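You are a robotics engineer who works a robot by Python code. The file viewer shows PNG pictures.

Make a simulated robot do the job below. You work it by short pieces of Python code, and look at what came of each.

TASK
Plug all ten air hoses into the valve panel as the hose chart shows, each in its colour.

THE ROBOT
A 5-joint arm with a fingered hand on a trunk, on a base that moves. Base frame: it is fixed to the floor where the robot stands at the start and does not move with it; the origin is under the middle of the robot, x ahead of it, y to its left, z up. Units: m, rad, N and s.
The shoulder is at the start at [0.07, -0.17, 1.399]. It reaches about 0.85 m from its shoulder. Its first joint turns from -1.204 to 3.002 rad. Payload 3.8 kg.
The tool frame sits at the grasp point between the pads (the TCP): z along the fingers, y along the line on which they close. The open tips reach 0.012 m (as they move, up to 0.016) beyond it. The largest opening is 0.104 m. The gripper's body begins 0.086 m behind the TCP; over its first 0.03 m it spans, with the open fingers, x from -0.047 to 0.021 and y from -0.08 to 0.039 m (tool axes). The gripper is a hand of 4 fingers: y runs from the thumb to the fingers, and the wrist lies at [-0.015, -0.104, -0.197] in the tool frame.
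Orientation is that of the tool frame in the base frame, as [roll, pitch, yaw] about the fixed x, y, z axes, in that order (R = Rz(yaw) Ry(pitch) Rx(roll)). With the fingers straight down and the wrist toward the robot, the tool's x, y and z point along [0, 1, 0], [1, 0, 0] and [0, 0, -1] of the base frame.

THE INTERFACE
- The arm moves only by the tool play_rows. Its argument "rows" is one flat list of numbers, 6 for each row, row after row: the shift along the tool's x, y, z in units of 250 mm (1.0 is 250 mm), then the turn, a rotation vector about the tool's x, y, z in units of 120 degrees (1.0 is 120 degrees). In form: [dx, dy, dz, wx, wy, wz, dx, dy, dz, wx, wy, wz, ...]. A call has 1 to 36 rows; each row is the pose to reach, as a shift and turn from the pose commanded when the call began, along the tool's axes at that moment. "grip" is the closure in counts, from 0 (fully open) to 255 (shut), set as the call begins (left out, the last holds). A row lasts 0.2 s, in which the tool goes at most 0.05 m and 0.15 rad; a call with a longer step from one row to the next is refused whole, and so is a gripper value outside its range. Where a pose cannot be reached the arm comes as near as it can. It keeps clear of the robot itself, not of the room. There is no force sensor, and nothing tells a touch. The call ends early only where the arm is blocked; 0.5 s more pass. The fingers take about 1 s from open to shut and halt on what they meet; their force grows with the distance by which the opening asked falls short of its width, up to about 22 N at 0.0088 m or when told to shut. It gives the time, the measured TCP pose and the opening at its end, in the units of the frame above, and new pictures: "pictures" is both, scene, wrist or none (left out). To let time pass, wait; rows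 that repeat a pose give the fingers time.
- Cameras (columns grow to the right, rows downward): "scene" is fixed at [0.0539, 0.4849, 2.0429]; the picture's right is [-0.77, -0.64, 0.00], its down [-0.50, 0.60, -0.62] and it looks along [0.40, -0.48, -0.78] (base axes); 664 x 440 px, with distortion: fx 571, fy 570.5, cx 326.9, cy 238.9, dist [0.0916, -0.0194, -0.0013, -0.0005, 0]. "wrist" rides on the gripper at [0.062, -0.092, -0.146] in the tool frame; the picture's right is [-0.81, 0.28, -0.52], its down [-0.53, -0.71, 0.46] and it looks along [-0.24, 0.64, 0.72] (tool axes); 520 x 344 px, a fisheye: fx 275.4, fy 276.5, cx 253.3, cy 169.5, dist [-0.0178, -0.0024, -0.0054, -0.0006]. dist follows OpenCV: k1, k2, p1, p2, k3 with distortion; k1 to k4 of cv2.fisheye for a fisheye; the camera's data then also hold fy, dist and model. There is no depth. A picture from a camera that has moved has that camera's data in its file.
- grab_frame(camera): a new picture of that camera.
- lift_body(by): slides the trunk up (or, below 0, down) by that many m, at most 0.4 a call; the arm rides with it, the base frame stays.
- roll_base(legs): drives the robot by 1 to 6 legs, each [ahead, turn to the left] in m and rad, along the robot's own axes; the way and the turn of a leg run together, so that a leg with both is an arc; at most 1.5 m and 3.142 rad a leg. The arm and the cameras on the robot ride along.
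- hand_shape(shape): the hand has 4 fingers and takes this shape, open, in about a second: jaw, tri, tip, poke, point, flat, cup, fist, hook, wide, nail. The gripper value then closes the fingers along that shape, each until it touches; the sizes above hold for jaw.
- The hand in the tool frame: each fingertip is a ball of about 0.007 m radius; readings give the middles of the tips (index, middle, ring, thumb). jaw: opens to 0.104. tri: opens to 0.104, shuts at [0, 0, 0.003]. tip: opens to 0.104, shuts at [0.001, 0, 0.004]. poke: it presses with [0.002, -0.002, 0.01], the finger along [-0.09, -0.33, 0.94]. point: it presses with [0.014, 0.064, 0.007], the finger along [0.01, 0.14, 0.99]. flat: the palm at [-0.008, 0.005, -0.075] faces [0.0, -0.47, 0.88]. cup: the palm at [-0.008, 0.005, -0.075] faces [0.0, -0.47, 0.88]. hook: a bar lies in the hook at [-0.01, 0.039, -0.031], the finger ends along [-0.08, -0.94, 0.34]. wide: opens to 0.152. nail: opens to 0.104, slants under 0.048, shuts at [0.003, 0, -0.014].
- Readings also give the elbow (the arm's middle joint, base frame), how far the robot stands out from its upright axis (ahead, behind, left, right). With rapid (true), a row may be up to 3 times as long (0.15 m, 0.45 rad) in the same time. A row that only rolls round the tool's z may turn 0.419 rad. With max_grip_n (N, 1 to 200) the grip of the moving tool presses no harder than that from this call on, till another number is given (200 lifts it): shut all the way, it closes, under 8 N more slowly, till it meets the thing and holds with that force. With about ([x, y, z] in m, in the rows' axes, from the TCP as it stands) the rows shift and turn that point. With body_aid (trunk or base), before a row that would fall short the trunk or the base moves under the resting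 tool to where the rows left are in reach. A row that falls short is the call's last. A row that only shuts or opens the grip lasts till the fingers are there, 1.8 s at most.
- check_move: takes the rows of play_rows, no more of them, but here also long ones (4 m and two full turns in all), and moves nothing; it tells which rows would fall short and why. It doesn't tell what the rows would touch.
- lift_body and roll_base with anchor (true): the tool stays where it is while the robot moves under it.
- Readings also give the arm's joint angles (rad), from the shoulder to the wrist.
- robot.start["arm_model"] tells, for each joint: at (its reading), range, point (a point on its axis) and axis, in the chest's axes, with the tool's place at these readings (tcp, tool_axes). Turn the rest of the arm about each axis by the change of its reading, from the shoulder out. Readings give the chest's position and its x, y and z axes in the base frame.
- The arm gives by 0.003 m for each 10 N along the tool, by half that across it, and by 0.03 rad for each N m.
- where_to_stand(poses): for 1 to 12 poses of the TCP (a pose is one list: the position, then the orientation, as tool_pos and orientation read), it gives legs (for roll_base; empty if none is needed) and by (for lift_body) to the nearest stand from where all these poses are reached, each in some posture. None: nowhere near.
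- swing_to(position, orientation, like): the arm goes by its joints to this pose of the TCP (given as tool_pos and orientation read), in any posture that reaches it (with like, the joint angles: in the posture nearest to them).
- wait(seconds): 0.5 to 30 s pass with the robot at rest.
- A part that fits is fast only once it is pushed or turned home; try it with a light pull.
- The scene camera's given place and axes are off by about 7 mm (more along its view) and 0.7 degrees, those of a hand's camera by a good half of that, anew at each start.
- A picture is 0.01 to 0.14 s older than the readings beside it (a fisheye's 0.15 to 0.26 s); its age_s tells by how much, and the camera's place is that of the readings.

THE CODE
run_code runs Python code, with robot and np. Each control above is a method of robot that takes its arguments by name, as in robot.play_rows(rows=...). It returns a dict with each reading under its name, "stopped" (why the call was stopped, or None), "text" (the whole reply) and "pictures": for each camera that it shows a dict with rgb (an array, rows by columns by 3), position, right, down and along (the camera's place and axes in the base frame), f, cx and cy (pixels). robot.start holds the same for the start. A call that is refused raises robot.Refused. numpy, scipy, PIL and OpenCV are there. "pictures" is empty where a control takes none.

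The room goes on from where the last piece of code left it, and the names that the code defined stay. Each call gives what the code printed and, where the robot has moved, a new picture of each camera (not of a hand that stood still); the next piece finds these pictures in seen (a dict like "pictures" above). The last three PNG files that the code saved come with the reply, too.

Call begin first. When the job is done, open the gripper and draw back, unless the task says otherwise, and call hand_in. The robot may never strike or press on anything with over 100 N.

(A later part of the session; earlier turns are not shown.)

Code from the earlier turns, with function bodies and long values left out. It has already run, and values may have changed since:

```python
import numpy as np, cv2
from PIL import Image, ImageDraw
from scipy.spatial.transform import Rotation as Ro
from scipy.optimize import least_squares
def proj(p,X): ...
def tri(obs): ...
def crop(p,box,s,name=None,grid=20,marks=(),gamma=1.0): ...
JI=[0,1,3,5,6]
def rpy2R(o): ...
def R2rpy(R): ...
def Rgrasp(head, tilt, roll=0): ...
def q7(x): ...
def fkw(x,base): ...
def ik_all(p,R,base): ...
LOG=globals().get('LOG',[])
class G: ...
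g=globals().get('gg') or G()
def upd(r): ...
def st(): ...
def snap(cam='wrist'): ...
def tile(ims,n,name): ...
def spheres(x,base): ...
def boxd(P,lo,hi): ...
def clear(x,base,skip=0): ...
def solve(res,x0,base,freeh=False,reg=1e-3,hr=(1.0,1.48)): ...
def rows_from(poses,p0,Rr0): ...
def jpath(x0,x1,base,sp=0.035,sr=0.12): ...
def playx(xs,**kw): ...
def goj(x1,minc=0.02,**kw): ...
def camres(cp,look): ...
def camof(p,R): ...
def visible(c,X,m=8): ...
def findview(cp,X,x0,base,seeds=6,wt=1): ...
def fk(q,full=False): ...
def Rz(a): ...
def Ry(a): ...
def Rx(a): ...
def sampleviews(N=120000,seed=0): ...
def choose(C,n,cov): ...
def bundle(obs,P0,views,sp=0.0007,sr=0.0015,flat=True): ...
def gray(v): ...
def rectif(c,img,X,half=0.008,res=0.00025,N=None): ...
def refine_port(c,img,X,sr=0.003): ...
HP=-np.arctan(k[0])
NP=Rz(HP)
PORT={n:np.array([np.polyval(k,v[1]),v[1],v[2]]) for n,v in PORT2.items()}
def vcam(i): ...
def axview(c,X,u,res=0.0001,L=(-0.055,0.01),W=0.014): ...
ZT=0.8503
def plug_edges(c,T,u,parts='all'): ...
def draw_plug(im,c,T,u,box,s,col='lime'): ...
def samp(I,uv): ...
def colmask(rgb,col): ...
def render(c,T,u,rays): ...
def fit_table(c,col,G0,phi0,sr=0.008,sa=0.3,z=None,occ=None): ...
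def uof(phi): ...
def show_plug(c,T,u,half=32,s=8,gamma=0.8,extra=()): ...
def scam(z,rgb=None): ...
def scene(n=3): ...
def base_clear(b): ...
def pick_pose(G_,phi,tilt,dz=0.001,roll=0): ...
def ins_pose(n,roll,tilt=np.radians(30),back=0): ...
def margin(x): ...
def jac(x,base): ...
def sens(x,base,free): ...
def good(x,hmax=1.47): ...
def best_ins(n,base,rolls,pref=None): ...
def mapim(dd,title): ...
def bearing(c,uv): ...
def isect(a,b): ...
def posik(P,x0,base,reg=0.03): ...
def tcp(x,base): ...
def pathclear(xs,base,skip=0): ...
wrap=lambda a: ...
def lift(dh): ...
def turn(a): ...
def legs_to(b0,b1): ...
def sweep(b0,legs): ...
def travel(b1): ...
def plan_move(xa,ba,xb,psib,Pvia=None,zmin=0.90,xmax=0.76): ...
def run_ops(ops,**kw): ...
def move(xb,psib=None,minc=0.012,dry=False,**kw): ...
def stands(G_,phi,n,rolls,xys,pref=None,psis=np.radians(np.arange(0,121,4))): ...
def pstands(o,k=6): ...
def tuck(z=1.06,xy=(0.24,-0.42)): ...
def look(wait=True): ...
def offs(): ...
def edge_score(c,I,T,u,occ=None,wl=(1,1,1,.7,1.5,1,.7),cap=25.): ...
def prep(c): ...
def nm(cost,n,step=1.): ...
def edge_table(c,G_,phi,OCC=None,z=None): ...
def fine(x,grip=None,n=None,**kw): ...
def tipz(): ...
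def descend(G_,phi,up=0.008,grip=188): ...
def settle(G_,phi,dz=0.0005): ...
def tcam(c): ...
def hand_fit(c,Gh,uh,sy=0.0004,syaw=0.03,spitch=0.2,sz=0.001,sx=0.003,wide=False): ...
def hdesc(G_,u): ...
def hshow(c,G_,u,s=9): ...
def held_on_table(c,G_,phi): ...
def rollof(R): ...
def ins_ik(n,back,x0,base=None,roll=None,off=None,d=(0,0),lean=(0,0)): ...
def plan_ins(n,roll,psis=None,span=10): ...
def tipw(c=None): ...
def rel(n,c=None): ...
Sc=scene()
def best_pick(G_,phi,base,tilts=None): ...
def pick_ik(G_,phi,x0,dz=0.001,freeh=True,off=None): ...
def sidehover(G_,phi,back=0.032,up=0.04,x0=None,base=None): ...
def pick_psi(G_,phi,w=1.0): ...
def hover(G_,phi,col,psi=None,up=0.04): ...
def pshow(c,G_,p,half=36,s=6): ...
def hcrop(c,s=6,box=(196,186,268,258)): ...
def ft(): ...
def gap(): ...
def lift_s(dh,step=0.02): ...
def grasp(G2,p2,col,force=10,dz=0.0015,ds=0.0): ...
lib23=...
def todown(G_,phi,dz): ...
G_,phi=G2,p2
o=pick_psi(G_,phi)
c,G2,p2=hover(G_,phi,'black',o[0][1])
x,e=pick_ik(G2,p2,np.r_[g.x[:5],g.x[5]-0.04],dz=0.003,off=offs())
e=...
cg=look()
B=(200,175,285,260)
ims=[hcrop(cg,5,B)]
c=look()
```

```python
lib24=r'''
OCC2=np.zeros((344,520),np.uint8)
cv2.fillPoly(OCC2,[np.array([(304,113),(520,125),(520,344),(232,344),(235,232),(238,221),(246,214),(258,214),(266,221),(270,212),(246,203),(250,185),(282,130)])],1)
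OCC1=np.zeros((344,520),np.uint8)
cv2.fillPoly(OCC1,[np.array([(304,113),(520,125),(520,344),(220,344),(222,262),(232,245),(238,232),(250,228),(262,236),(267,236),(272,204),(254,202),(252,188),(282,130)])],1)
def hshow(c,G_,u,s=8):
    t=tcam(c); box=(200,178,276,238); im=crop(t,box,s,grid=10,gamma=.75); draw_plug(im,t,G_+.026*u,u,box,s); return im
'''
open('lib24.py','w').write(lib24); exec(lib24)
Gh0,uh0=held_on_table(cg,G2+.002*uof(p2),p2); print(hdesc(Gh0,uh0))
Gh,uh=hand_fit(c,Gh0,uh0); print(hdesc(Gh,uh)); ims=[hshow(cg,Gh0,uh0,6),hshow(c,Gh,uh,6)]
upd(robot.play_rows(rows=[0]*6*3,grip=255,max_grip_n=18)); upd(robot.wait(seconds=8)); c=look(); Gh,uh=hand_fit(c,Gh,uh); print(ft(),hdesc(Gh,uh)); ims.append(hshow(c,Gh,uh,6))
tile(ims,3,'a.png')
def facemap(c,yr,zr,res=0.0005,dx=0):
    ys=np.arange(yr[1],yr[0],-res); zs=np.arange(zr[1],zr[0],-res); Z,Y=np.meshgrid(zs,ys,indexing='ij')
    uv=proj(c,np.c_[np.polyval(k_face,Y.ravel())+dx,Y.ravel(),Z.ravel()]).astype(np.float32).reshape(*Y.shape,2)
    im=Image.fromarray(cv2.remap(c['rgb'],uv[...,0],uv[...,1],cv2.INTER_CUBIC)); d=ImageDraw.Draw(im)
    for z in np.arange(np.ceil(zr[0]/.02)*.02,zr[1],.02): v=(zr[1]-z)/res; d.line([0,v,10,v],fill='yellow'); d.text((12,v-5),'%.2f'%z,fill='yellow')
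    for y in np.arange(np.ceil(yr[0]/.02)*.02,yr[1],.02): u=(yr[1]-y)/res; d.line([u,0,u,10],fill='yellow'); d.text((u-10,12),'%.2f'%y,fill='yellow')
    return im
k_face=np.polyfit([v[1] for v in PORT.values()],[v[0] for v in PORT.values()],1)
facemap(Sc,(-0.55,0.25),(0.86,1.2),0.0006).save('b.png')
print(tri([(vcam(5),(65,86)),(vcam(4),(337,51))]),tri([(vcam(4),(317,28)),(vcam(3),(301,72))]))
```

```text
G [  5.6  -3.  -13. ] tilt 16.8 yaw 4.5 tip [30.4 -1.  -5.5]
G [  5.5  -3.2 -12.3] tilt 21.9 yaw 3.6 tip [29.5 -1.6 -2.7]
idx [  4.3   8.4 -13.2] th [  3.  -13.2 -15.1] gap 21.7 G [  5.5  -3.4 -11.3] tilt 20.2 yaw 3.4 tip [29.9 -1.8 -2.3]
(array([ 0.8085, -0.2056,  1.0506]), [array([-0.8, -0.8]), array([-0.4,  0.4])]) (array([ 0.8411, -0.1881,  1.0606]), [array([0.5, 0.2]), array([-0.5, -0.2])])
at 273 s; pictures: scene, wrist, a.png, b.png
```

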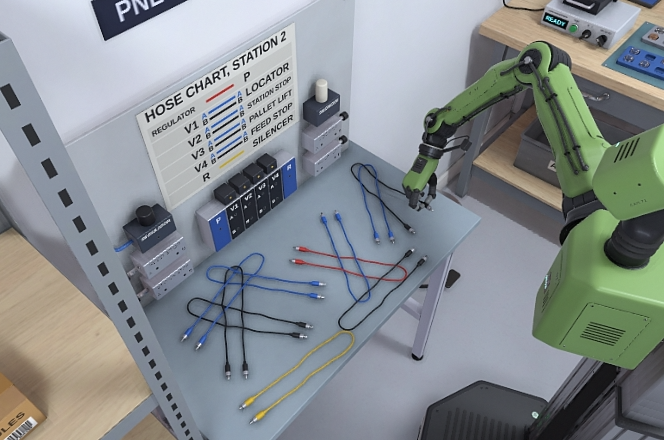

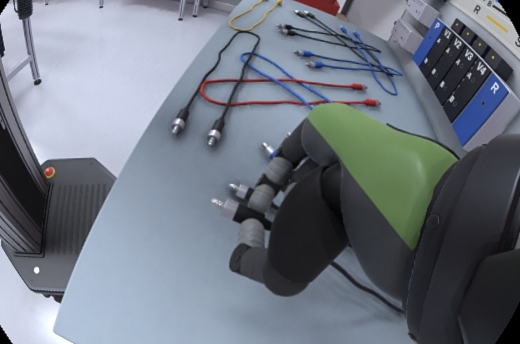

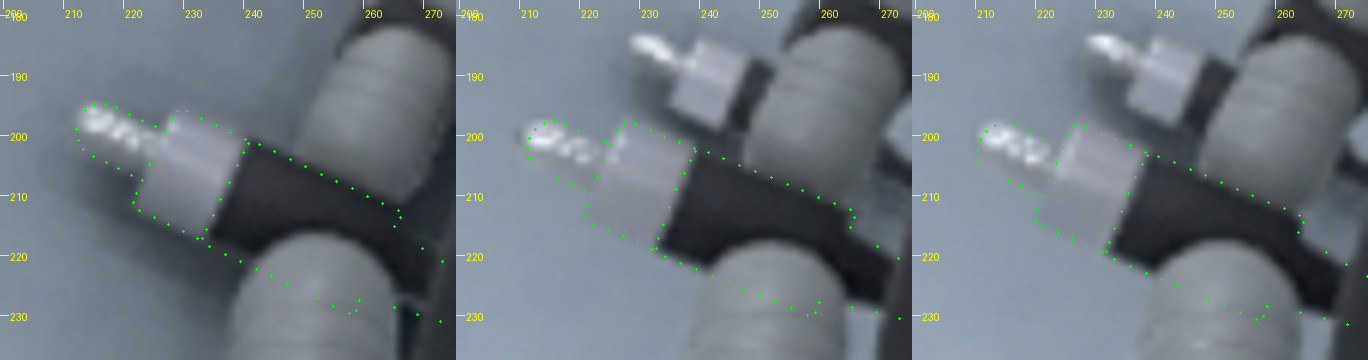

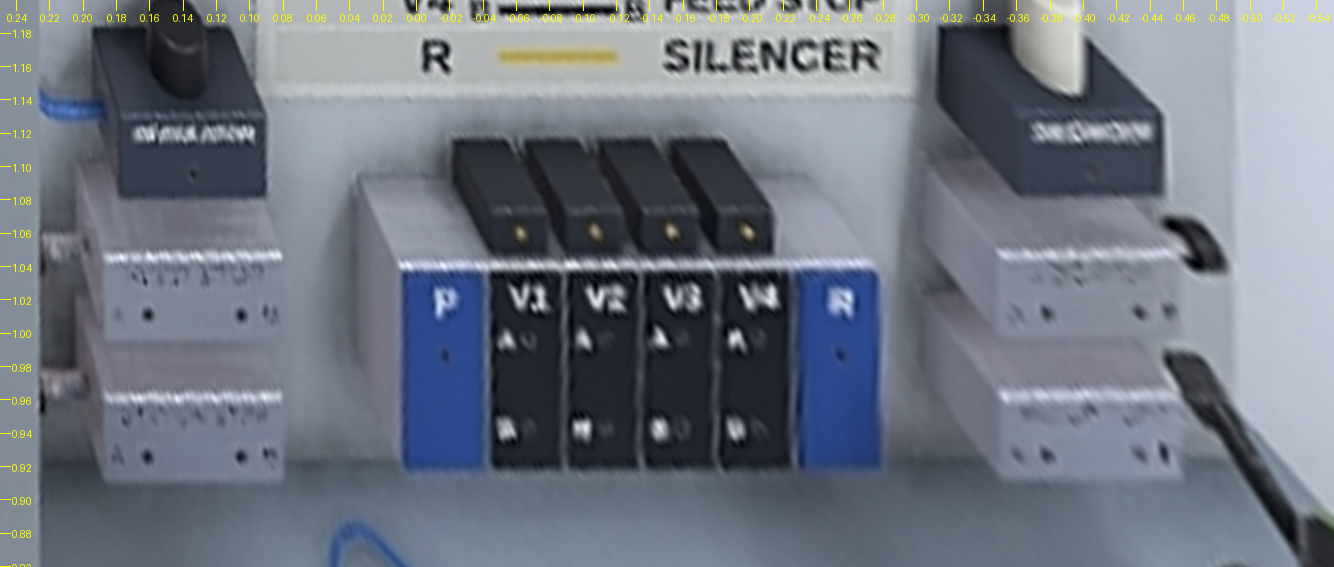

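```python
lib25=r'''
HS=np.array([[.003,.011,-.0145,.007],[.003,-.012,-.0145,.007],[.004,.028,-.024,.008],[.004,-.031,-.022,.009],[.005,.042,-.042,.009],[-.028,.015,-.036,.01],[.005,-.035,-.05,.015],[.005,-.035,-.07,.018],[.008,.03,-.07,.013],
 [-0.012,-0.005,-0.09,.036],[-0.015,-0.05,-0.13,.04],[-0.015,-0.104,-0.197,.05],[0.064,-0.098,-0.156,.022]])
NF=9
P0F=np.array([np.polyval(k_face,0),0,0])
BOX=[((0,-.282,.914),(.1,.012,1.042)),((.006,-.224,1.04),(.1,-.048,1.064)),((0,.078,.908),(.1,.19,1.048)),((0,.088,1.04),(.1,.18,1.133)),((.01,.115,1.13),(.1,.155,1.165)),((.01,.18,.92),(.1,.235,1.12)),
 ((0,-.462,.908),(.1,-.35,1.048)),((0,-.452,1.04),(.1,-.36,1.133)),((.01,-.425,1.13),(.1,-.385,1.195)),((.01,-.505,.92),(.1,-.45,1.04)),((.054,-3,0),(1,3,3))]
BLO=np.array([b[0] for b in BOX]); BHI=np.array([b[1] for b in BOX])
def clear(x,base,skip=0,detail=False):
    P,rr,Pb=spheres(x,base)
    Q=(P-P0F)@NP; dd=np.maximum(BLO[None]-Q[:,None],Q[:,None]-BHI[None]); db=(np.linalg.norm(np.maximum(dd,0),axis=2)+np.minimum(dd.max(2),0)).min(1)
    dt=boxd(P,(0.39,-0.6,0.7),(1,0.34,ZT)); 
    if skip: dt[:NF]=1
    d=np.min([db,dt,boxd(P,(0.465,0.335,0),(1,1.5,2.2)),boxd(P,(-1,-2,0),(1,-1.25,1.1))],0)-rr
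    ds=boxd(Pb[:-1],(-.15,-.16,-1.5),(.2,.16,.45))-rr[:-1]
    if detail: return d
    if skip==2: return min(d[NF:].min(),ds.min(),d[:NF].min()+0.008)
    return min(d.min(),ds.min())
def ins_pose(n,roll,back=0):
    tilt=np.arctan2(g.uh[2],g.uh[0]); R=Rgrasp(HP,tilt,roll); return PORT[n]-NP[:,0]*(0.017+back)-R@g.Gh,R
def best_ins(n,base,rolls,pref=None):
    o=[]; pref=np.mean(rolls) if pref is None else pref
    for r in rolls:
        p,R=ins_pose(n,np.radians(r))
        for x in ik_all(p,R,base):
            if good(x) and clear(x,base,2)>0.004:
                sj,sf=sens(x,base,NP[:,0]); o.append((abs(r-pref)*.03+sj*.05+sf*.1+max(0,.25-margin(x))*5,x,r))
    return min(o,key=lambda a:a[0]) if o else None
def plan_ins(n,roll,psis=None,span=10,xy=None):
    o=[]; xy=g.base[:2] if xy is None else xy
    for psi in (np.radians(np.arange(0,121,2)) if psis is None else psis):
        b=np.array([xy[0],xy[1],psi])
        if base_clear(b)<0.01: continue
        v=best_ins(n,b,(roll,roll-span/2,roll+span/2,roll-span,roll+span),roll)
        if not v: continue
        x,e,r=ins_ik(n,0,v[1],b,np.radians(roll))
        if e>0.3 or abs(r-roll)>span or margin(x)<0.08: continue
        xp,ep,rp=ins_ik(n,0.05,x,b); xq,eq,rq=ins_ik(n,-0.012,x,b); cl=clear(xq,b,2)
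        if ep>2 or eq>0.3 or cl<0.002: continue
        sj,sf=sens(x,b,NP[:,0])
        o.append((abs(r-roll)*.06+sj*.05+sf*.1+abs(rq-r)*.1+max(0,.2-min(margin(x),margin(xp)+.05))*5+abs(psi-g.base[2])*1.0+max(0,x[5]-1.44)*10+max(0,.01-cl)*100,psi,x,xp,(round(rp),round(float(r),1),round(float(rq),1),round(float(cl),3))))
    o.sort(key=lambda a:a[0]); return o
def pplan(o,k=3):
    for a in o[:k]: print(round(a[0],2),round(a[1],2),a[2],a[4])
'''
open('lib25.py','w').write(lib25); exec(lib25)
g.Gh,g.uh=Gh,uh
for roll in (-15,-8,0):
    o=plan_ins('PALB',roll,span=4); print(roll); pplan(o)
    if o: print(clear(ins_ik('PALB',-0.009,o[0][2],np.r_[g.base[:2],o[0][1]])[0],np.r_[g.base[:2],o[0][1]],detail=True).round(3))
```

```text
-15
1.56 0.98 [ 0.151   0.9338  1.0771 -1.6647  2.2186  1.3172] (-20, -15.0, -13.4, 0.01)
1.63 1.01 [ 0.131   0.9138  0.9721 -1.5752  2.263   1.348 ] (-20, -15.0, -13.3, 0.01)
1.72 1.05 [ 0.122   0.8981  0.8665 -1.4914  2.2978  1.373 ] (-20, -15.0, -13.2, 0.01)
[0.013 0.014 0.013 0.015 0.018 0.046 0.018 0.022 0.02  0.025 0.04  0.061 0.01  0.204 0.2   0.136 0.309]
-8
1.43 0.91 [ 0.238   0.8673  1.0577 -1.5935  2.1911  1.334 ] (-13, -8.0, -6.5, 0.017)
1.44 0.87 [ 0.2763  0.8887  1.171  -1.7053  2.1318  1.2919] (-13, -8.0, -6.5, 0.017)
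1.53 0.94 [ 0.2179  0.8527  0.9476 -1.496   2.2348  1.3661] (-13, -8.0, -6.5, 0.017)
[0.013 0.014 0.013 0.015 0.02  0.046 0.018 0.022 0.02  0.025 0.04  0.064 0.018 0.21  0.209 0.138 0.322]
0
at 273 s; pictures: none, as the robot has not moved
```

```python
lib26=r'''
g.hold=False
def chk():
    if g.hold and gap()<0.0175: g.hold=False; raise Exception('plug lost, gap %.4f at %s'%(gap(),g.p))
def run_ops(ops,**kw):
    xs=[]
    def flush():
        nonlocal xs
        if xs and not playx(xs,**kw): raise Exception('arm move failed')
        xs=[]; chk()
    for op,v in ops:
        if op=='a':
            a=xs[-1] if xs else g.x; v=np.r_[v[:5],g.x[5]]; xs+=jpath(a,v,g.base,g.sp,g.sr)
        elif op=='l':
            if abs(v-g.x[5])>0.003: flush(); lift(v-g.x[5]); chk()
        elif abs(v-g.base[2])>0.008: flush(); turn(v-g.base[2]); chk()
    flush()
'''
open('lib26.py','w').write(lib26); exec(lib26)
g.hold=True; g.sp=0.02; g.sr=0.09
o=plan_ins('PALB',-8,span=4); g.plan=o[0]
lift(0.04); move(o[0][3],o[0][1]); c=look(); st(); print(ft())
Gh,uh=hand_fit(c,g.Gh,g.uh,wide=True); print(hdesc(Gh,uh)); hshow(c,Gh,uh).save('a.png')
```

```text
move tallatlattaltal clear 0.052 box [ 0.51 -0.51  0.91] [ 0.72 -0.37  0.96]
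p [ 0.7221 -0.4379  0.9155] rpy [166.4 -19.    6.8] x [ 0.056   0.874   1.319  -1.772   2.281   1.3342] base [ 0.0001 -0.2883  0.907 ] w 0.0045
idx [  4.3   8.4 -13.2] th [  3.  -13.2 -15.1] gap 21.7
G [  5.8  -3.5 -11. ] tilt 17.6 yaw 2.7 tip [30.6 -2.3 -3.1]
at 298 s; pictures: scene, wrist, a.png
```

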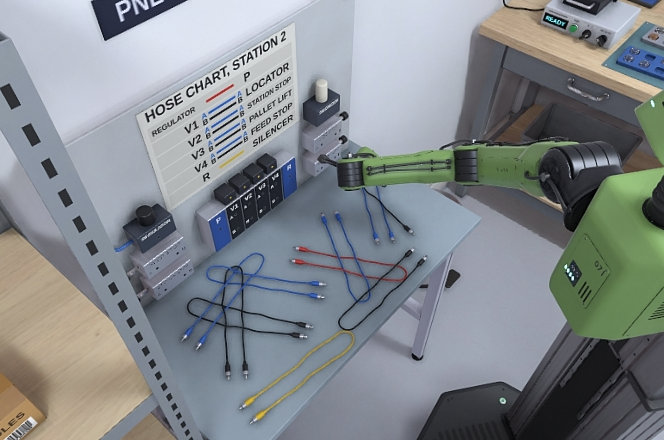

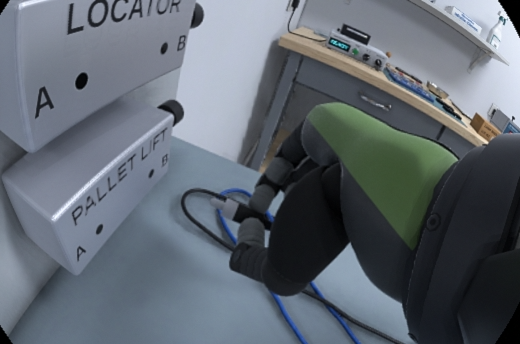

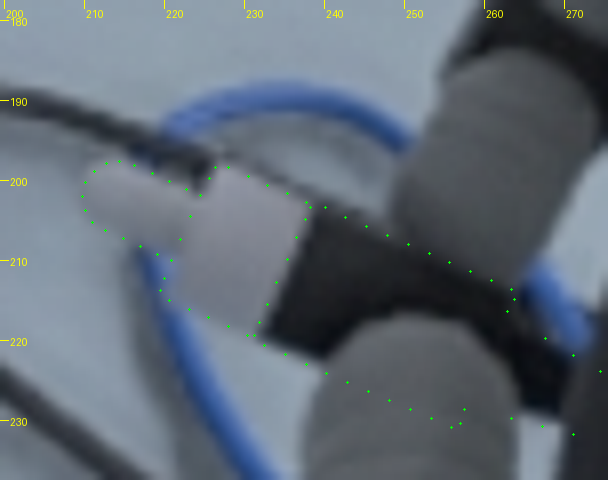

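```python
lib27=r'''
DONE=globals().get('DONE',{})
def loc(c,verbose=True,skip=()):
    I=gray(c); X=[];U=[];Wt=[];N=[]
    for n,P in PORT.items():
        if n in DONE or n in skip: continue
        d=P-c['position']; L=np.linalg.norm(d); cs=d@NP[:,0]/L
        if L>0.33 or cs<0.17 or not visible(c,P,10)[0]: continue
        uv=proj(c,P)
        if 203<uv[0]<280 and 185<uv[1]<235: continue
        o=refine_port(c,I,P,sr=0.003 if cs>.35 else 0.005)
        if o is None or o[1]<4: continue
        X.append(P); U.append(proj(c,o[0])); N.append(n)
    if not X:
        if verbose: print('loc: no ports')
        return c
    X=np.array(X);U=np.array(U)
    f=lambda z:(c['tp']+z[:3],Ro.from_rotvec(z[3:]).as_matrix()@c['tR'])
    s=least_squares(lambda z:np.r_[(proj(camof(*f(z)),X)-U).ravel()/.2,z[:3]/.0007,z[3:]/.0017],np.zeros(6),loss='soft_l1',x_scale=1e-3)
    p,R=f(s.x); c2=camof(p,R); c2.update(rgb=c['rgb'],tp=p,tR=R); g.pe,g.Re,g.c=p,R,c2
    if verbose: print('loc',N,'shift',(s.x[:3]*1000).round(1),'res',np.abs(proj(c2,X)-U).max(1).round(1))
    return c2
def prel(n):
    e,a=rel(n); print('tip mm',(e*1000).round(1),'axis deg',a.round(1),ft())
def goback(n,back,d=(0,0),step=0.004,off=None):
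    """straight along the port axis to this standoff"""
    off=off or offs(); e,a=rel(n); b0=-e[0]; k=int(np.ceil(abs(back-b0)/step-1e-6)) or 1; xs=[]; x=g.x
    for t in np.linspace(0,1,k+1)[1:]:
        x,err,r=ins_ik(n,b0+(back-b0)*t,x,off=off,d=d); xs.append(x)
        if err>0.7: raise Exception('ik %s'%err)
    pre=jpath(g.x,xs[0],g.base,0.006,0.04)
    cl=pathclear(xs,g.base,2)
    if cl<0.0: raise Exception('clear %s'%cl)
    return playx(pre[:-1]+xs)
def pview(c,n,s=6):
    uv=proj(c,PORT[n]); x0=min(int(uv[0])-22,170); y0=min(int(uv[1])-20,165); box=(x0,y0,x0+max(100,262-x0),y0+max(70,232-y0)); s=s*100/(box[2]-box[0])*1.15
    im=crop(c,box,s,grid=10,gamma=.75); T,u=tipw(c); draw_plug(im,c,T,u,box,s); d=ImageDraw.Draw(im)
    for a in np.linspace(0,6.28,13):
        x,y=proj(c,PORT[n]+NP@np.array([0,np.cos(a),np.sin(a)])*.0042); X=(x+.5-box[0])*s; Y=(y+.5-box[1])*s; d.ellipse([X-1,Y-1,X+1,Y+1],fill='red')
    return im
'''
open('lib27.py','w').write(lib27); exec(lib27)
g.Gh,g.uh=Gh,uh; n='PALB'
c=loc(c); prel(n)
goback(n,0.02,step=.008); c=loc(look()); prel(n); ims=[pview(c,n)]
goback(n,0.006); c=loc(look()); prel(n); ims.append(pview(c,n)); print(hdesc(*hand_fit(c,g.Gh,g.uh)))
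tile(ims,2,'a.png')
```

```text
loc ['LOCA', 'LOCB', 'PALA', 'PALB'] shift [-0.3 -0.8 -0.5] res [0.1 0.2 0.  0.1]
tip mm [-44.9   0.8   1.1] axis deg [1.6 2.4] idx [  4.3   8.4 -13.2] th [  3.  -13.2 -15.1] gap 21.7
loc ['LOCA', 'LOCB', 'PALA', 'PALB'] shift [ 0.7 -0.6 -0.9] res [0.  0.1 0.1 0.2]
tip mm [-20.1  -0.8  -0.3] axis deg [-0.4 -0. ] idx [  4.3   8.4 -13.2] th [  3.  -13.2 -15.1] gap 21.7
loc ['LOCA', 'LOCB', 'PALA'] shift [-0.7 -0.1 -0.7] res [0. 0. 0.]
tip mm [-6.3  0.6  0.4] axis deg [ 0.2 -0. ] idx [  4.3   8.4 -13.2] th [  3.  -13.2 -15.1] gap 21.7
G [  5.9  -3.6 -10.9] tilt 17.5 yaw 2.8 tip [30.7 -2.3 -3.1]
at 301 s; pictures: scene, wrist, a.png
```

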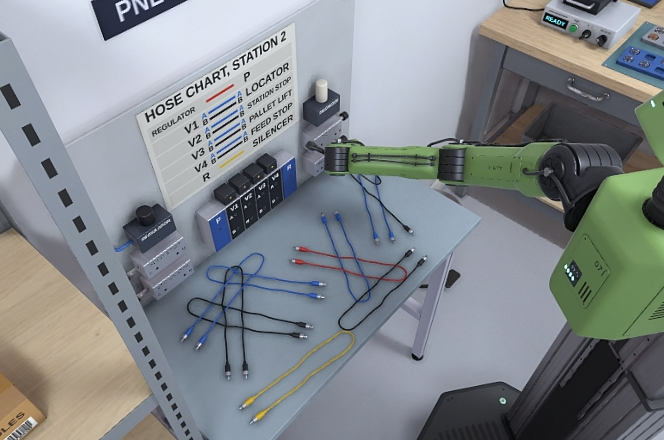

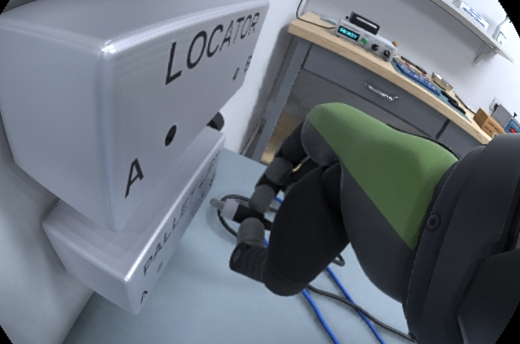

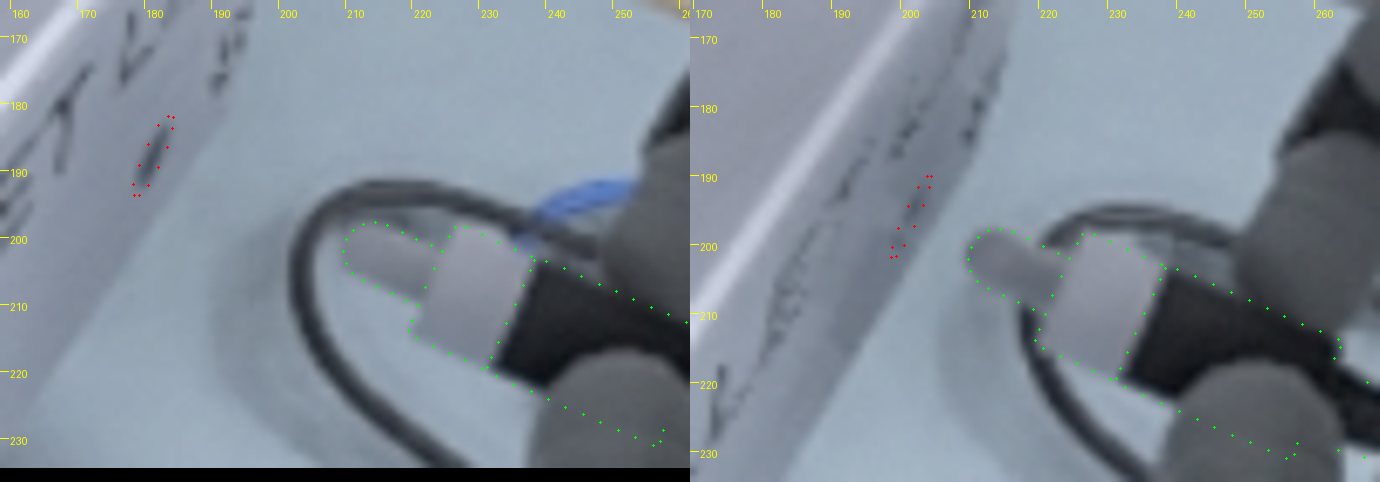

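```python
ims=[]
for back in (0.001,-0.003):
    goback(n,back,step=.002); c=loc(look()); prel(n); ims.append(pview(c,n))
tile(ims,2,'a.png')
```

```text
loc ['LOCA'] shift [-0.6  0.1 -0.3] res [0.]
tip mm [-1.2 -0.   0. ] axis deg [-0.1 -0.1] idx [  4.3   8.4 -13.2] th [  3.1 -10.9 -14. ] gap 19.4
loc ['LOCA'] shift [-0.7 -0.4  0.2] res [0.]
tip mm [ 2.4 -0.3 -0. ] axis deg [0.1 0.3] idx [  4.3   8.4 -13.2] th [  2.6 -11.7 -14.8] gap 20.2
at 304 s; pictures: scene, wrist, a.png
```

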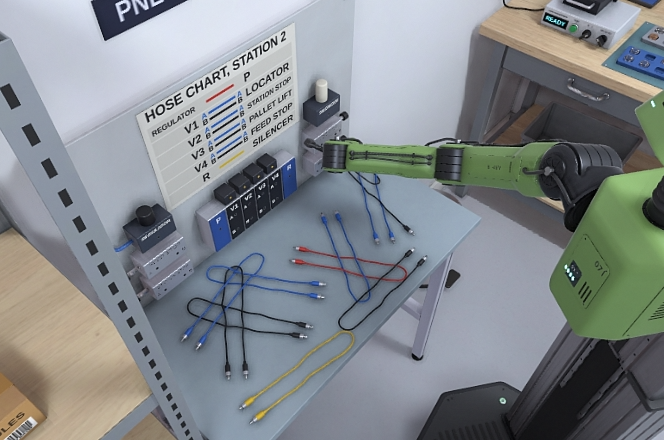

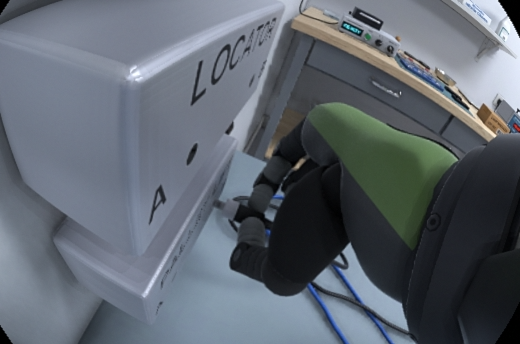

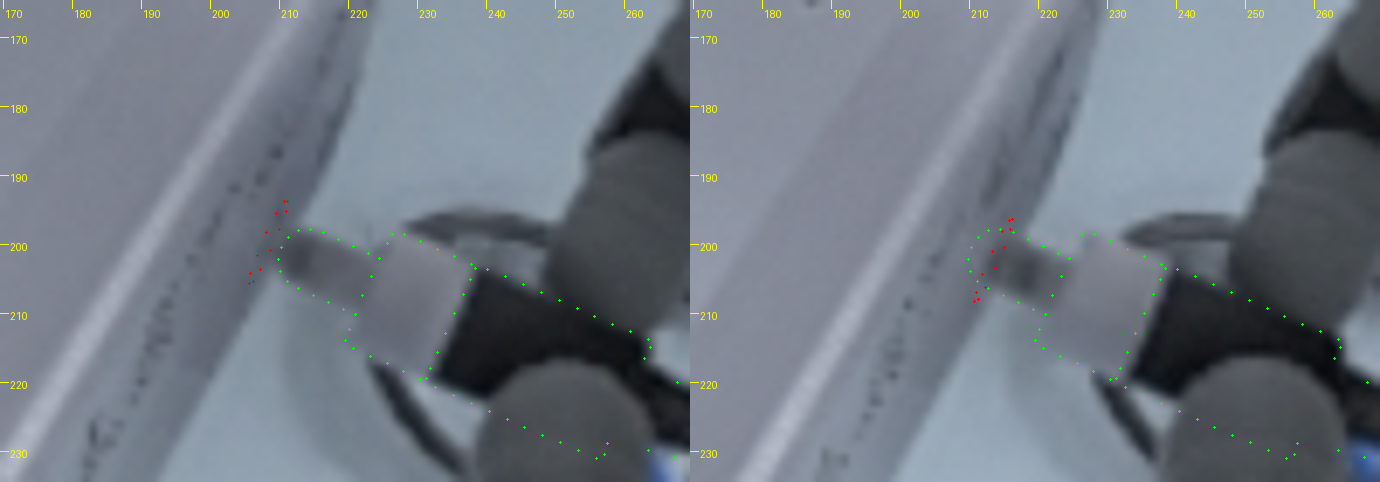

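```python
ims=[]
for back in (-0.006,-0.009,-0.011):
    goback(n,back,step=.002); c=loc(look()); prel(n); ims.append(pview(c,n,4.5)); Gh,uh=hand_fit(c,g.Gh,g.uh); print(hdesc(Gh,uh), (NP.T@(c['tp']+c['tR']@(Gh+.026*uh)-PORT[n])*1000).round(1))
    if (Gh-g.Gh)@g.uh<-0.002: break
tile(ims,3,'a.png')
```

```text
loc ['LOCA'] shift [-0.5  0.3 -0.5] res [0.]
tip mm [5.1 1.4 1.3] axis deg [0.1 0.1] idx [  4.3   8.4 -13.2] th [  2.6 -11.7 -14.8] gap 20.2
G [  4.8  -3.6 -11.6] tilt 14.5 yaw 1.9 tip [29.9 -2.7 -5.1] [3.9 2.  2.9]
loc: no ports
tip mm [ 7.  -0.4 -0.5] axis deg [-0.  -0.3] idx [  4.7   8.1 -14.1] th [  2.2 -11.6 -16.1] gap 20.0
G [  3.7  -3.6 -11.7] tilt 13.6 yaw 1.9 tip [29.  -2.8 -5.5] [4.7 0.2 1.2]
at 307 s; pictures: scene, wrist, a.png
```

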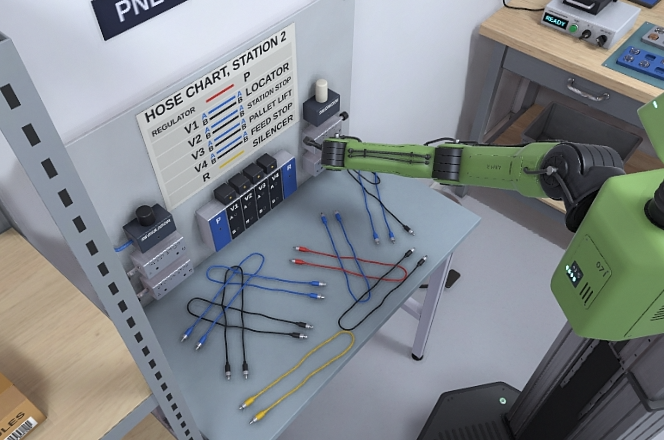

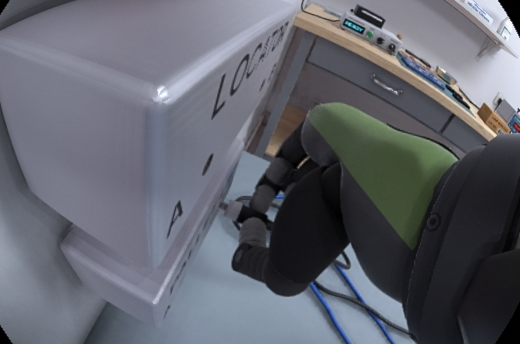

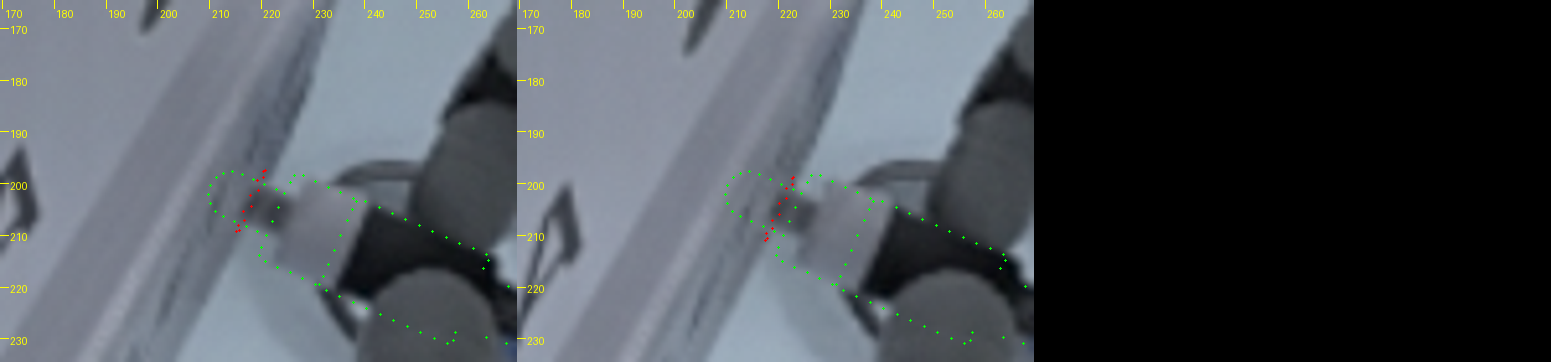

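```python
lib28=r'''
def shift(dv,step=0.002,**kw):
    """move the plug by dv (panel axes: in, left, up), keeping its axis; roll is free"""
    p0,Ra=fkw(g.x,g.base); Th=g.Gh+.026*g.uh; T0=p0+Ra@Th; a0=Ra@g.uh; dv=NP@np.array(dv,float); k=int(np.ceil(np.linalg.norm(dv)/step-1e-6)) or 1; xs=[]; x=g.x
    for t in np.linspace(0,1,k+1)[1:]:
        x,e=solve(lambda p,R:np.r_[(p+R@Th-T0-dv*t)*1000,(R@g.uh-a0)*100],x,g.base,reg=0.02); xs.append(x)
    return playx(xs,**kw)
def depth(c,n):
    Gh,uh=hand_fit(c,g.Gh,g.uh,sx=0.01,wide=True); print(hdesc(Gh,uh),'| tip vs port',(NP.T@(c['tp']+c['tR']@(Gh+.026*uh)-PORT[n])*1000).round(1)); return Gh,uh
'''
open('lib28.py','w').write(lib28); exec(lib28)
upd(robot.play_rows(rows=[0]*6,grip=255,max_grip_n=200))
ims=[]
for k in range(2):
    shift((0.002,0,0)); c=loc(look()); prel(n); ims.append(pview(c,n,6)); Gh,uh=depth(c,n); print(g.x)
    if (Gh-g.Gh)@g.uh<-0.005: break
tile(ims,2,'a.png')
```

```text
loc: no ports
tip mm [ 7.9 -0.2 -0.4] axis deg [-0.4 -0.3] idx [  4.1   7.4 -14. ] th [  2.3 -11.7 -15.7] gap 19.3
G [  3.1  -3.6 -12.6] tilt 18.4 yaw 3.3 tip [27.7 -2.1 -4.4] | tip vs port [ 4.8 -0.6 -0. ]
[ 0.319   0.857   0.96   -1.587   2.135   1.3344]
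loc: no ports
tip mm [8.5 0.2 0.5] axis deg [-0.2 -0.2] idx [  4.1   7.4 -14. ] th [  2.3 -11.7 -15.7] gap 19.3
G [  2.8  -3.5 -12.6] tilt 19.0 yaw 2.5 tip [27.4 -2.4 -4.2] | tip vs port [5.1 0.2 0.5]
[ 0.323   0.857   0.953  -1.581   2.131   1.3344]
at 310 s; pictures: scene, wrist, a.png
```

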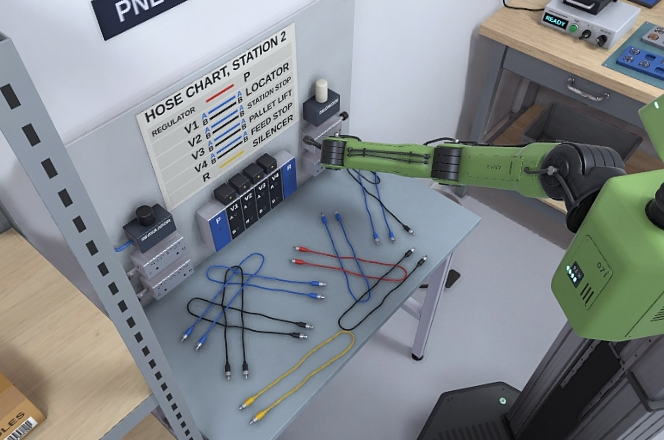

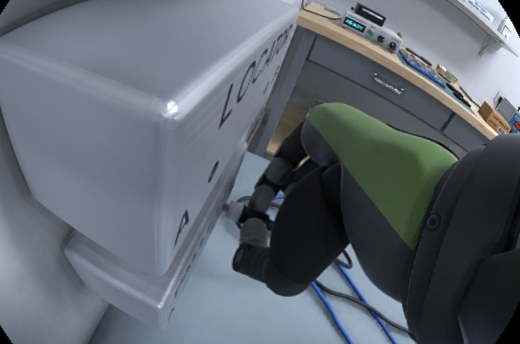

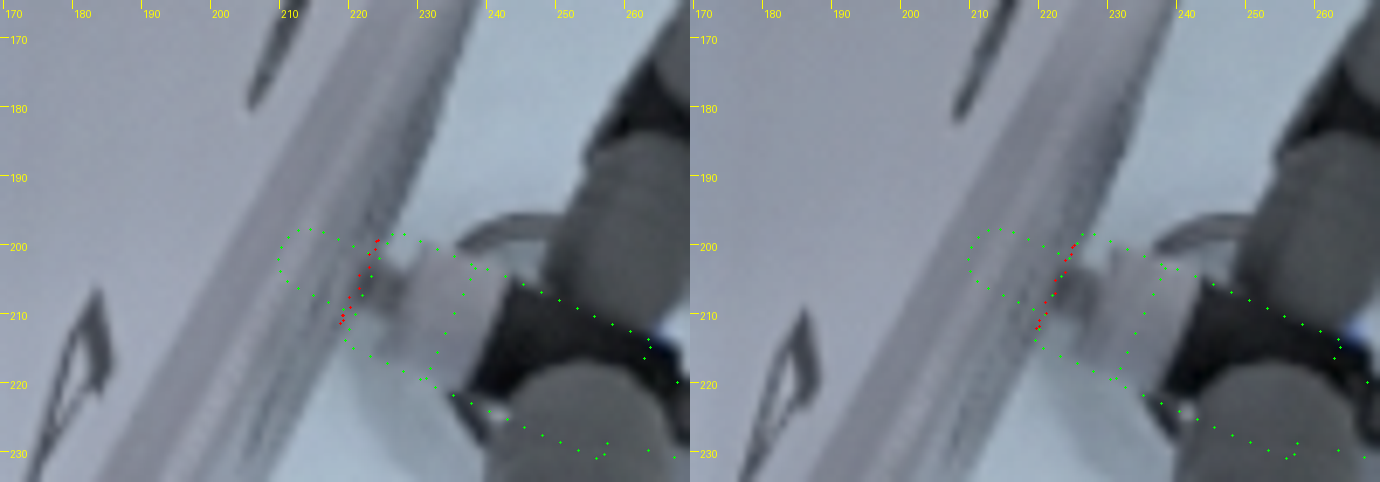

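```python
for l in LOG[-17:]:
    x=np.r_[np.array(l['joint angles'])[JI],l['chest position'][2]]; p,R=fk(q7(x)); Cx=np.array(l['chest axes']).T; pw=np.array(l['chest position'])+Cx@p; Rw=Cx@R
    print(l['clock'],(NP.T@(l['tool_pos']-PORT[n])*1000).round(1),'fk-tool',((pw-l['tool_pos'])*1000).round(1),np.degrees(Ro.from_matrix(Rw@rpy2R(l['orientation']).T).as_rotvec()).round(2),l['chest position'],l['chest axes'][2],l['robot x, y, heading'])
Sc=scene(); crop(Sc,(290,110,390,200),8,'a.png')
```

```text
299.0 [-48.6  -6.5 -10.3] fk-tool [ 0.7  1.3 -0.4] [-0.08  0.08 -0.01] [0.0029, -0.289, 1.3343] [0.0003, -0.0002, 1.0] [0.0001, -0.2883, 0.907]
299.5 [-48.7  -6.6 -10.2] fk-tool [ 0.5  1.4 -0.6] [-0.15  0.06  0.1 ] [0.0029, -0.289, 1.3343] [0.0003, -0.0002, 1.0] [0.0001, -0.2883, 0.907]
300.9 [-34.8  -5.7 -10.1] fk-tool [ 0.7  1.6 -0.2] [-0.03 -0.01 -0.08] [0.003, -0.2889, 1.3343] [0.0003, -0.0001, 1.0] [0.0001, -0.2883, 0.907]
301.4 [-34.8  -5.9 -10. ] fk-tool [ 0.7  1.9 -0.5] [-0.03 -0.01  0.09] [0.0029, -0.289, 1.3343] [0.0003, -0.0001, 1.0] [0.0001, -0.2883, 0.907]
302.3 [-29.1  -5.3 -11.7] fk-tool [0.1 0.7 0.2] [-0.01 -0.13  0.01] [0.0029, -0.289, 1.3343] [0.0003, -0.0001, 1.0] [0.0001, -0.2883, 0.907]
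302.8 [-29.   -5.2 -11.6] fk-tool [0.2 1.3 0.5] [ 0.03 -0.02  0.1 ] [0.0029, -0.289, 1.3343] [0.0003, -0.0002, 1.0] [0.0001, -0.2883, 0.907]
303.9 [-25.2  -5.2 -12. ] fk-tool [-0.9  1.1 -0.2] [ 0.04 -0.02 -0.12] [0.0022, -0.2882, 1.3339] [-0.0004, -0.0001, 1.0] [0.0001, -0.2883, 0.907]
304.4 [-24.4  -5.6 -12.2] fk-tool [-0.4  1.4 -0.5] [ 0.01 -0.07 -0.15] [0.003, -0.289, 1.3331] [0.0, 0.0001, 1.0] [0.0001, -0.2883, 0.907]
305.2 [-22.9  -4.9 -10.7] fk-tool [-0.4  0.3 -0.4] [-0.09 -0.03  0.01] [0.0021, -0.2894, 1.3344] [-0.0004, 0.0, 1.0] [0.0001, -0.2883, 0.907]
305.7 [-22.9  -4.9 -10.6] fk-tool [-0.2  0.6 -0.3] [ 0.01  0.18 -0.17] [0.0018, -0.2896, 1.3344] [-0.0006, -0.0002, 1.0] [0.0001, -0.2883, 0.907]
306.5 [-21.7  -6.5 -12.6] fk-tool [-0.7  1.1  1.5] [-0.07 -0.05 -0.06] [-0.0008, -0.2902, 1.3347] [-0.0017, -0.0001, 1.0] [0.0001, -0.2883, 0.907]
307.0 [-21.7  -6.4 -12.6] fk-tool [-0.7  0.9  1.5] [-0.06 -0.09 -0.1 ] [-0.0009, -0.2902, 1.3347] [-0.0018, 0.0, 1.0] [0.0001, -0.2883, 0.907]
307.6 [-21.7  -6.6 -12.7] fk-tool [-0.6  1.3  1.6] [-0.05 -0.09 -0.09] [-0.0008, -0.2902, 1.3347] [-0.0017, -0.0001, 1.0] [0.0001, -0.2883, 0.907]
308.1 [-20.1  -5.3 -12.1] fk-tool [-0.4 -0.3  1.2] [-0.15 -0.07  0.05] [-0.001, -0.2896, 1.3344] [-0.0027, 0.0, 1.0] [0.0001, -0.2883, 0.907]
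308.6 [-19.9  -5.3 -12.2] fk-tool [-0.3 -0.4  1.2] [-0.12 -0.14 -0.03] [-0.0008, -0.2897, 1.3344] [-0.0025, -0.0001, 1.0] [0.0001, -0.2883, 0.907]
309.2 [-20.   -5.1 -11. ] fk-tool [ 0.7 -0.5  0.3] [-0.04 -0.06 -0.12] [-0.0013, -0.2894, 1.3344] [-0.0029, 0.0002, 1.0] [0.0001, -0.2883, 0.907]
309.7 [-19.9  -5.  -11. ] fk-tool [ 0.4 -0.5 -0. ] [-0.03  0.01 -0.07] [-0.0012, -0.2894, 1.3344] [-0.0028, 0.0001, 1.0] [0.0001, -0.2883, 0.907]
at 310 s; pictures: a.png
```

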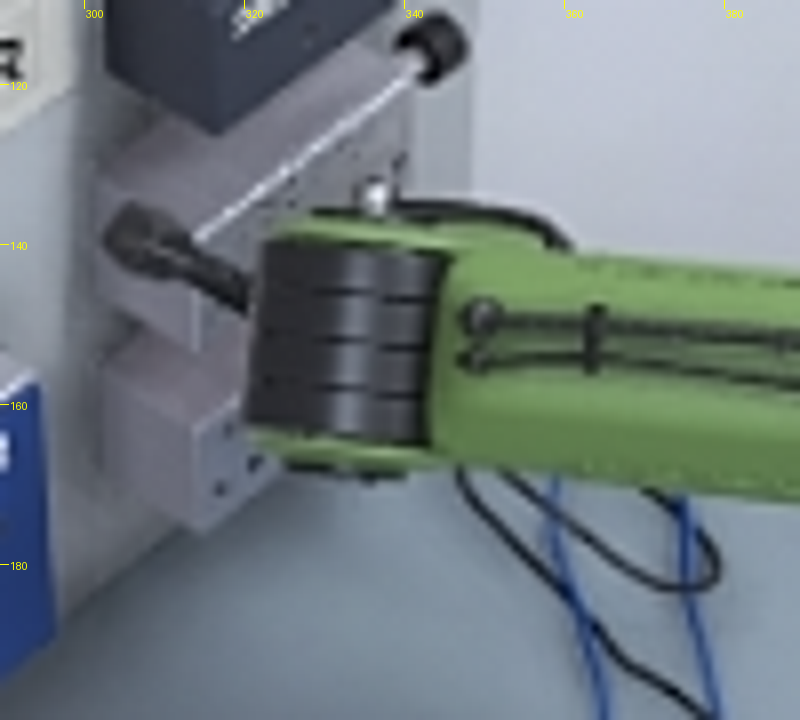

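```python
def lean(): return round(float(-(g.cax[0,2]-0.0003)*1000),1)
ims=[]
for k in range(3):
    shift((0.002,0,0)); c=loc(look(),False); prel(n); ims.append(pview(c,n,5)); Gh,uh=depth(c,n); print('lean',lean())
    if (Gh-g.Gh)@g.uh<-0.006: break
tile(ims,3,'a.png')
```

```text
tip mm [12.2 -0.   0.2] axis deg [-0.4 -0.2] idx [  4.1   7.4 -14. ] th [  2.3 -11.7 -15.7] gap 19.3
G [  2.3  -3.5 -12.8] tilt 22.8 yaw 3.3 tip [26.3 -2.  -2.8] | tip vs port [ 8.2 -0.6 -1.3]
lean 2.2
tip mm [13.9 -0.4  0.2] axis deg [-0.4 -0.1] idx [  5.2   7.5 -13.4] th [  0.4 -12.3 -15.9] gap 20.5
G [  7.   -3.4 -10.8] tilt 18.7 yaw 3.6 tip [31.6 -1.7 -2.5] | tip vs port [15.1 -0.9 -0.1]
lean 3.0
tip mm [14.4  0.4 -0.1] axis deg [-0.5 -0.3] idx [  5.2   7.5 -13.4] th [  0.  -12.1 -16. ] gap 20.4
G [  3.5  -3.7 -12.1] tilt 18.5 yaw 3.0 tip [28.1 -2.3 -3.9] | tip vs port [11.8  0.3 -0.1]
lean 3.4
at 313 s; pictures: scene, wrist, a.png
```

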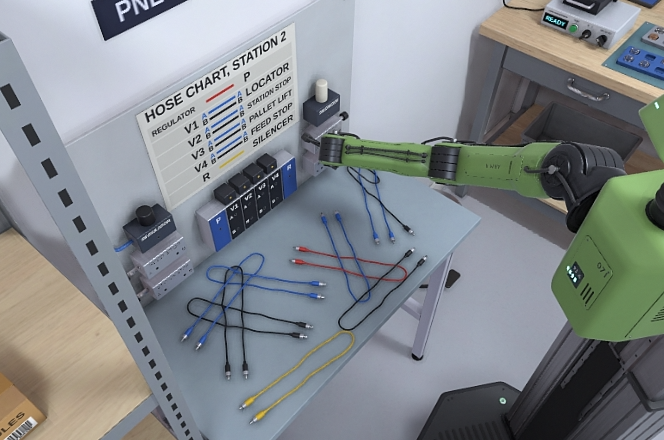

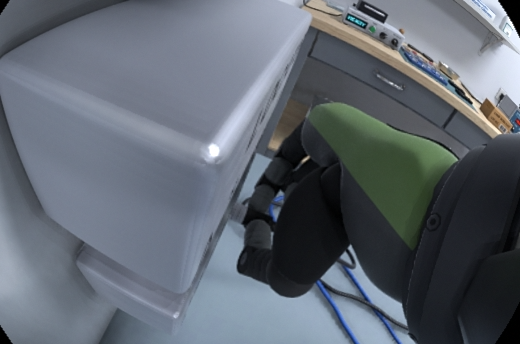

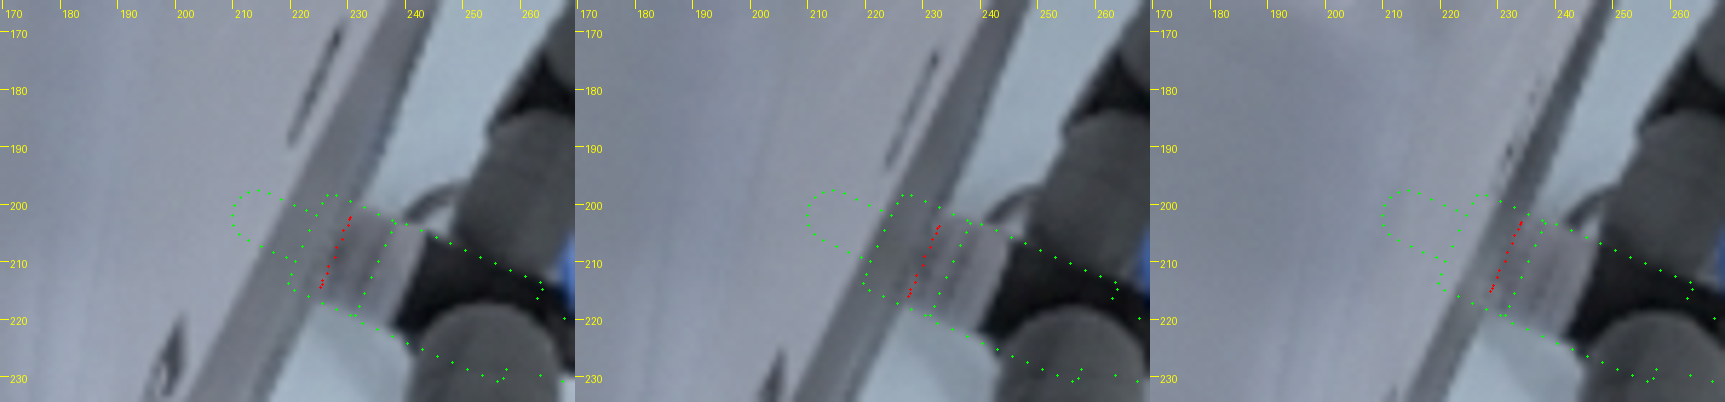

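```python
ims=[]
for d in (-0.007,-0.004):
    shift((d,0,0)); c=loc(look(),False); prel(n); ims.append(pview(c,n,6)); print('lean',lean())
tile(ims,2,'a.png')
```

```text
tip mm [13.6  1.   0. ] axis deg [-0.3 -0.3] idx [  5.2   7.5 -13.4] th [  0.3 -11.7 -16.7] gap 20.1
lean 0.7
tip mm [11.  -0.2  1. ] axis deg [-0.2 -0.4] idx [  3.6   8.6 -12.9] th [  4.2 -13.  -15.2] gap 21.7
lean -0.3
at 316 s; pictures: scene, wrist, a.png
```

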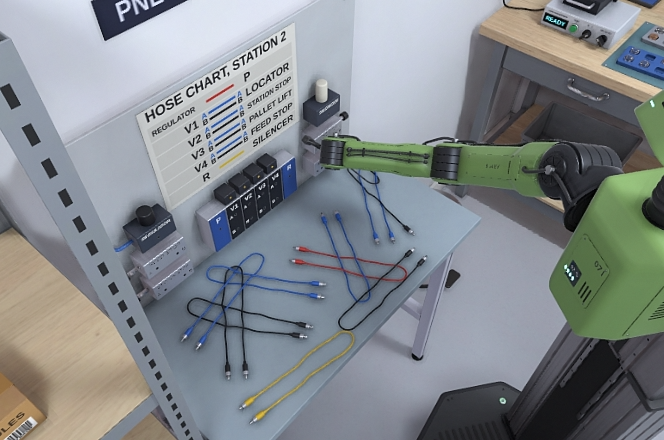

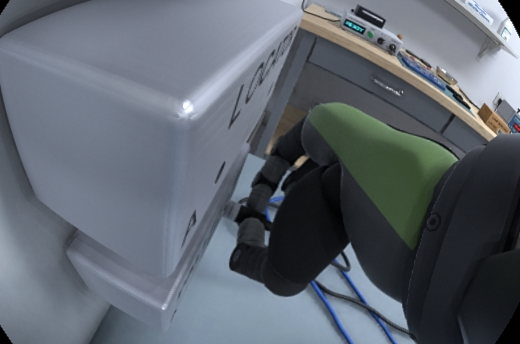

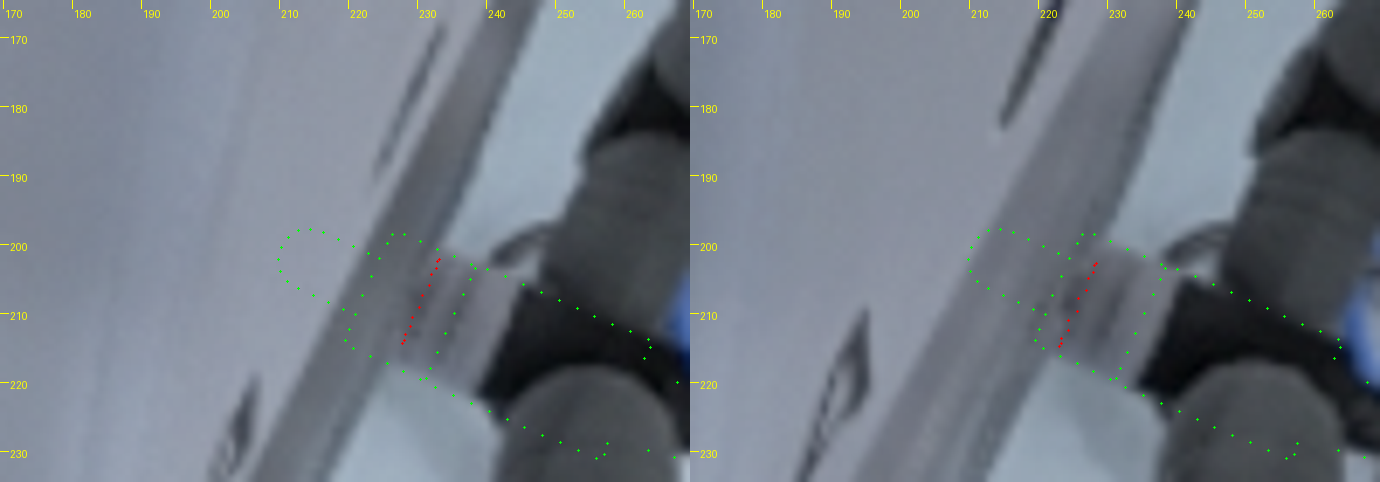

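```python
shift((-0.003,0,0)); c=loc(look(),False); prel(n); ims=[pview(c,n,6)]; print('lean',lean())
shift((0.004,0,0)); print('lean',lean())
g.hold=False; upd(robot.play_rows(rows=[0]*6*2,grip=190)); c=look(); ims.append(pview(c,n,6)); print(ft())
shift((-0.012,0,0.02),step=.005); shift((-0.04,0,0.015),step=.01); c=look(); DONE[n]='black'
uv=proj(c,PORT[n]); ims.append(crop(c,(uv[0]-30,uv[1]-40,uv[0]+70,uv[1]+40),6,gamma=.75)); tile(ims,3,'a.png')
```

```text
tip mm [ 9.5  0.5 -0.3] axis deg [-0.  -0.2] idx [  3.7   7.3 -13.6] th [  4.8 -13.3 -14.4] gap 20.6
lean -1.2
lean 0.1
idx [  1.9  21.  -14.5] th [  1.  -20.4 -15.4] gap 41.4
at 323 s; pictures: scene, wrist
```

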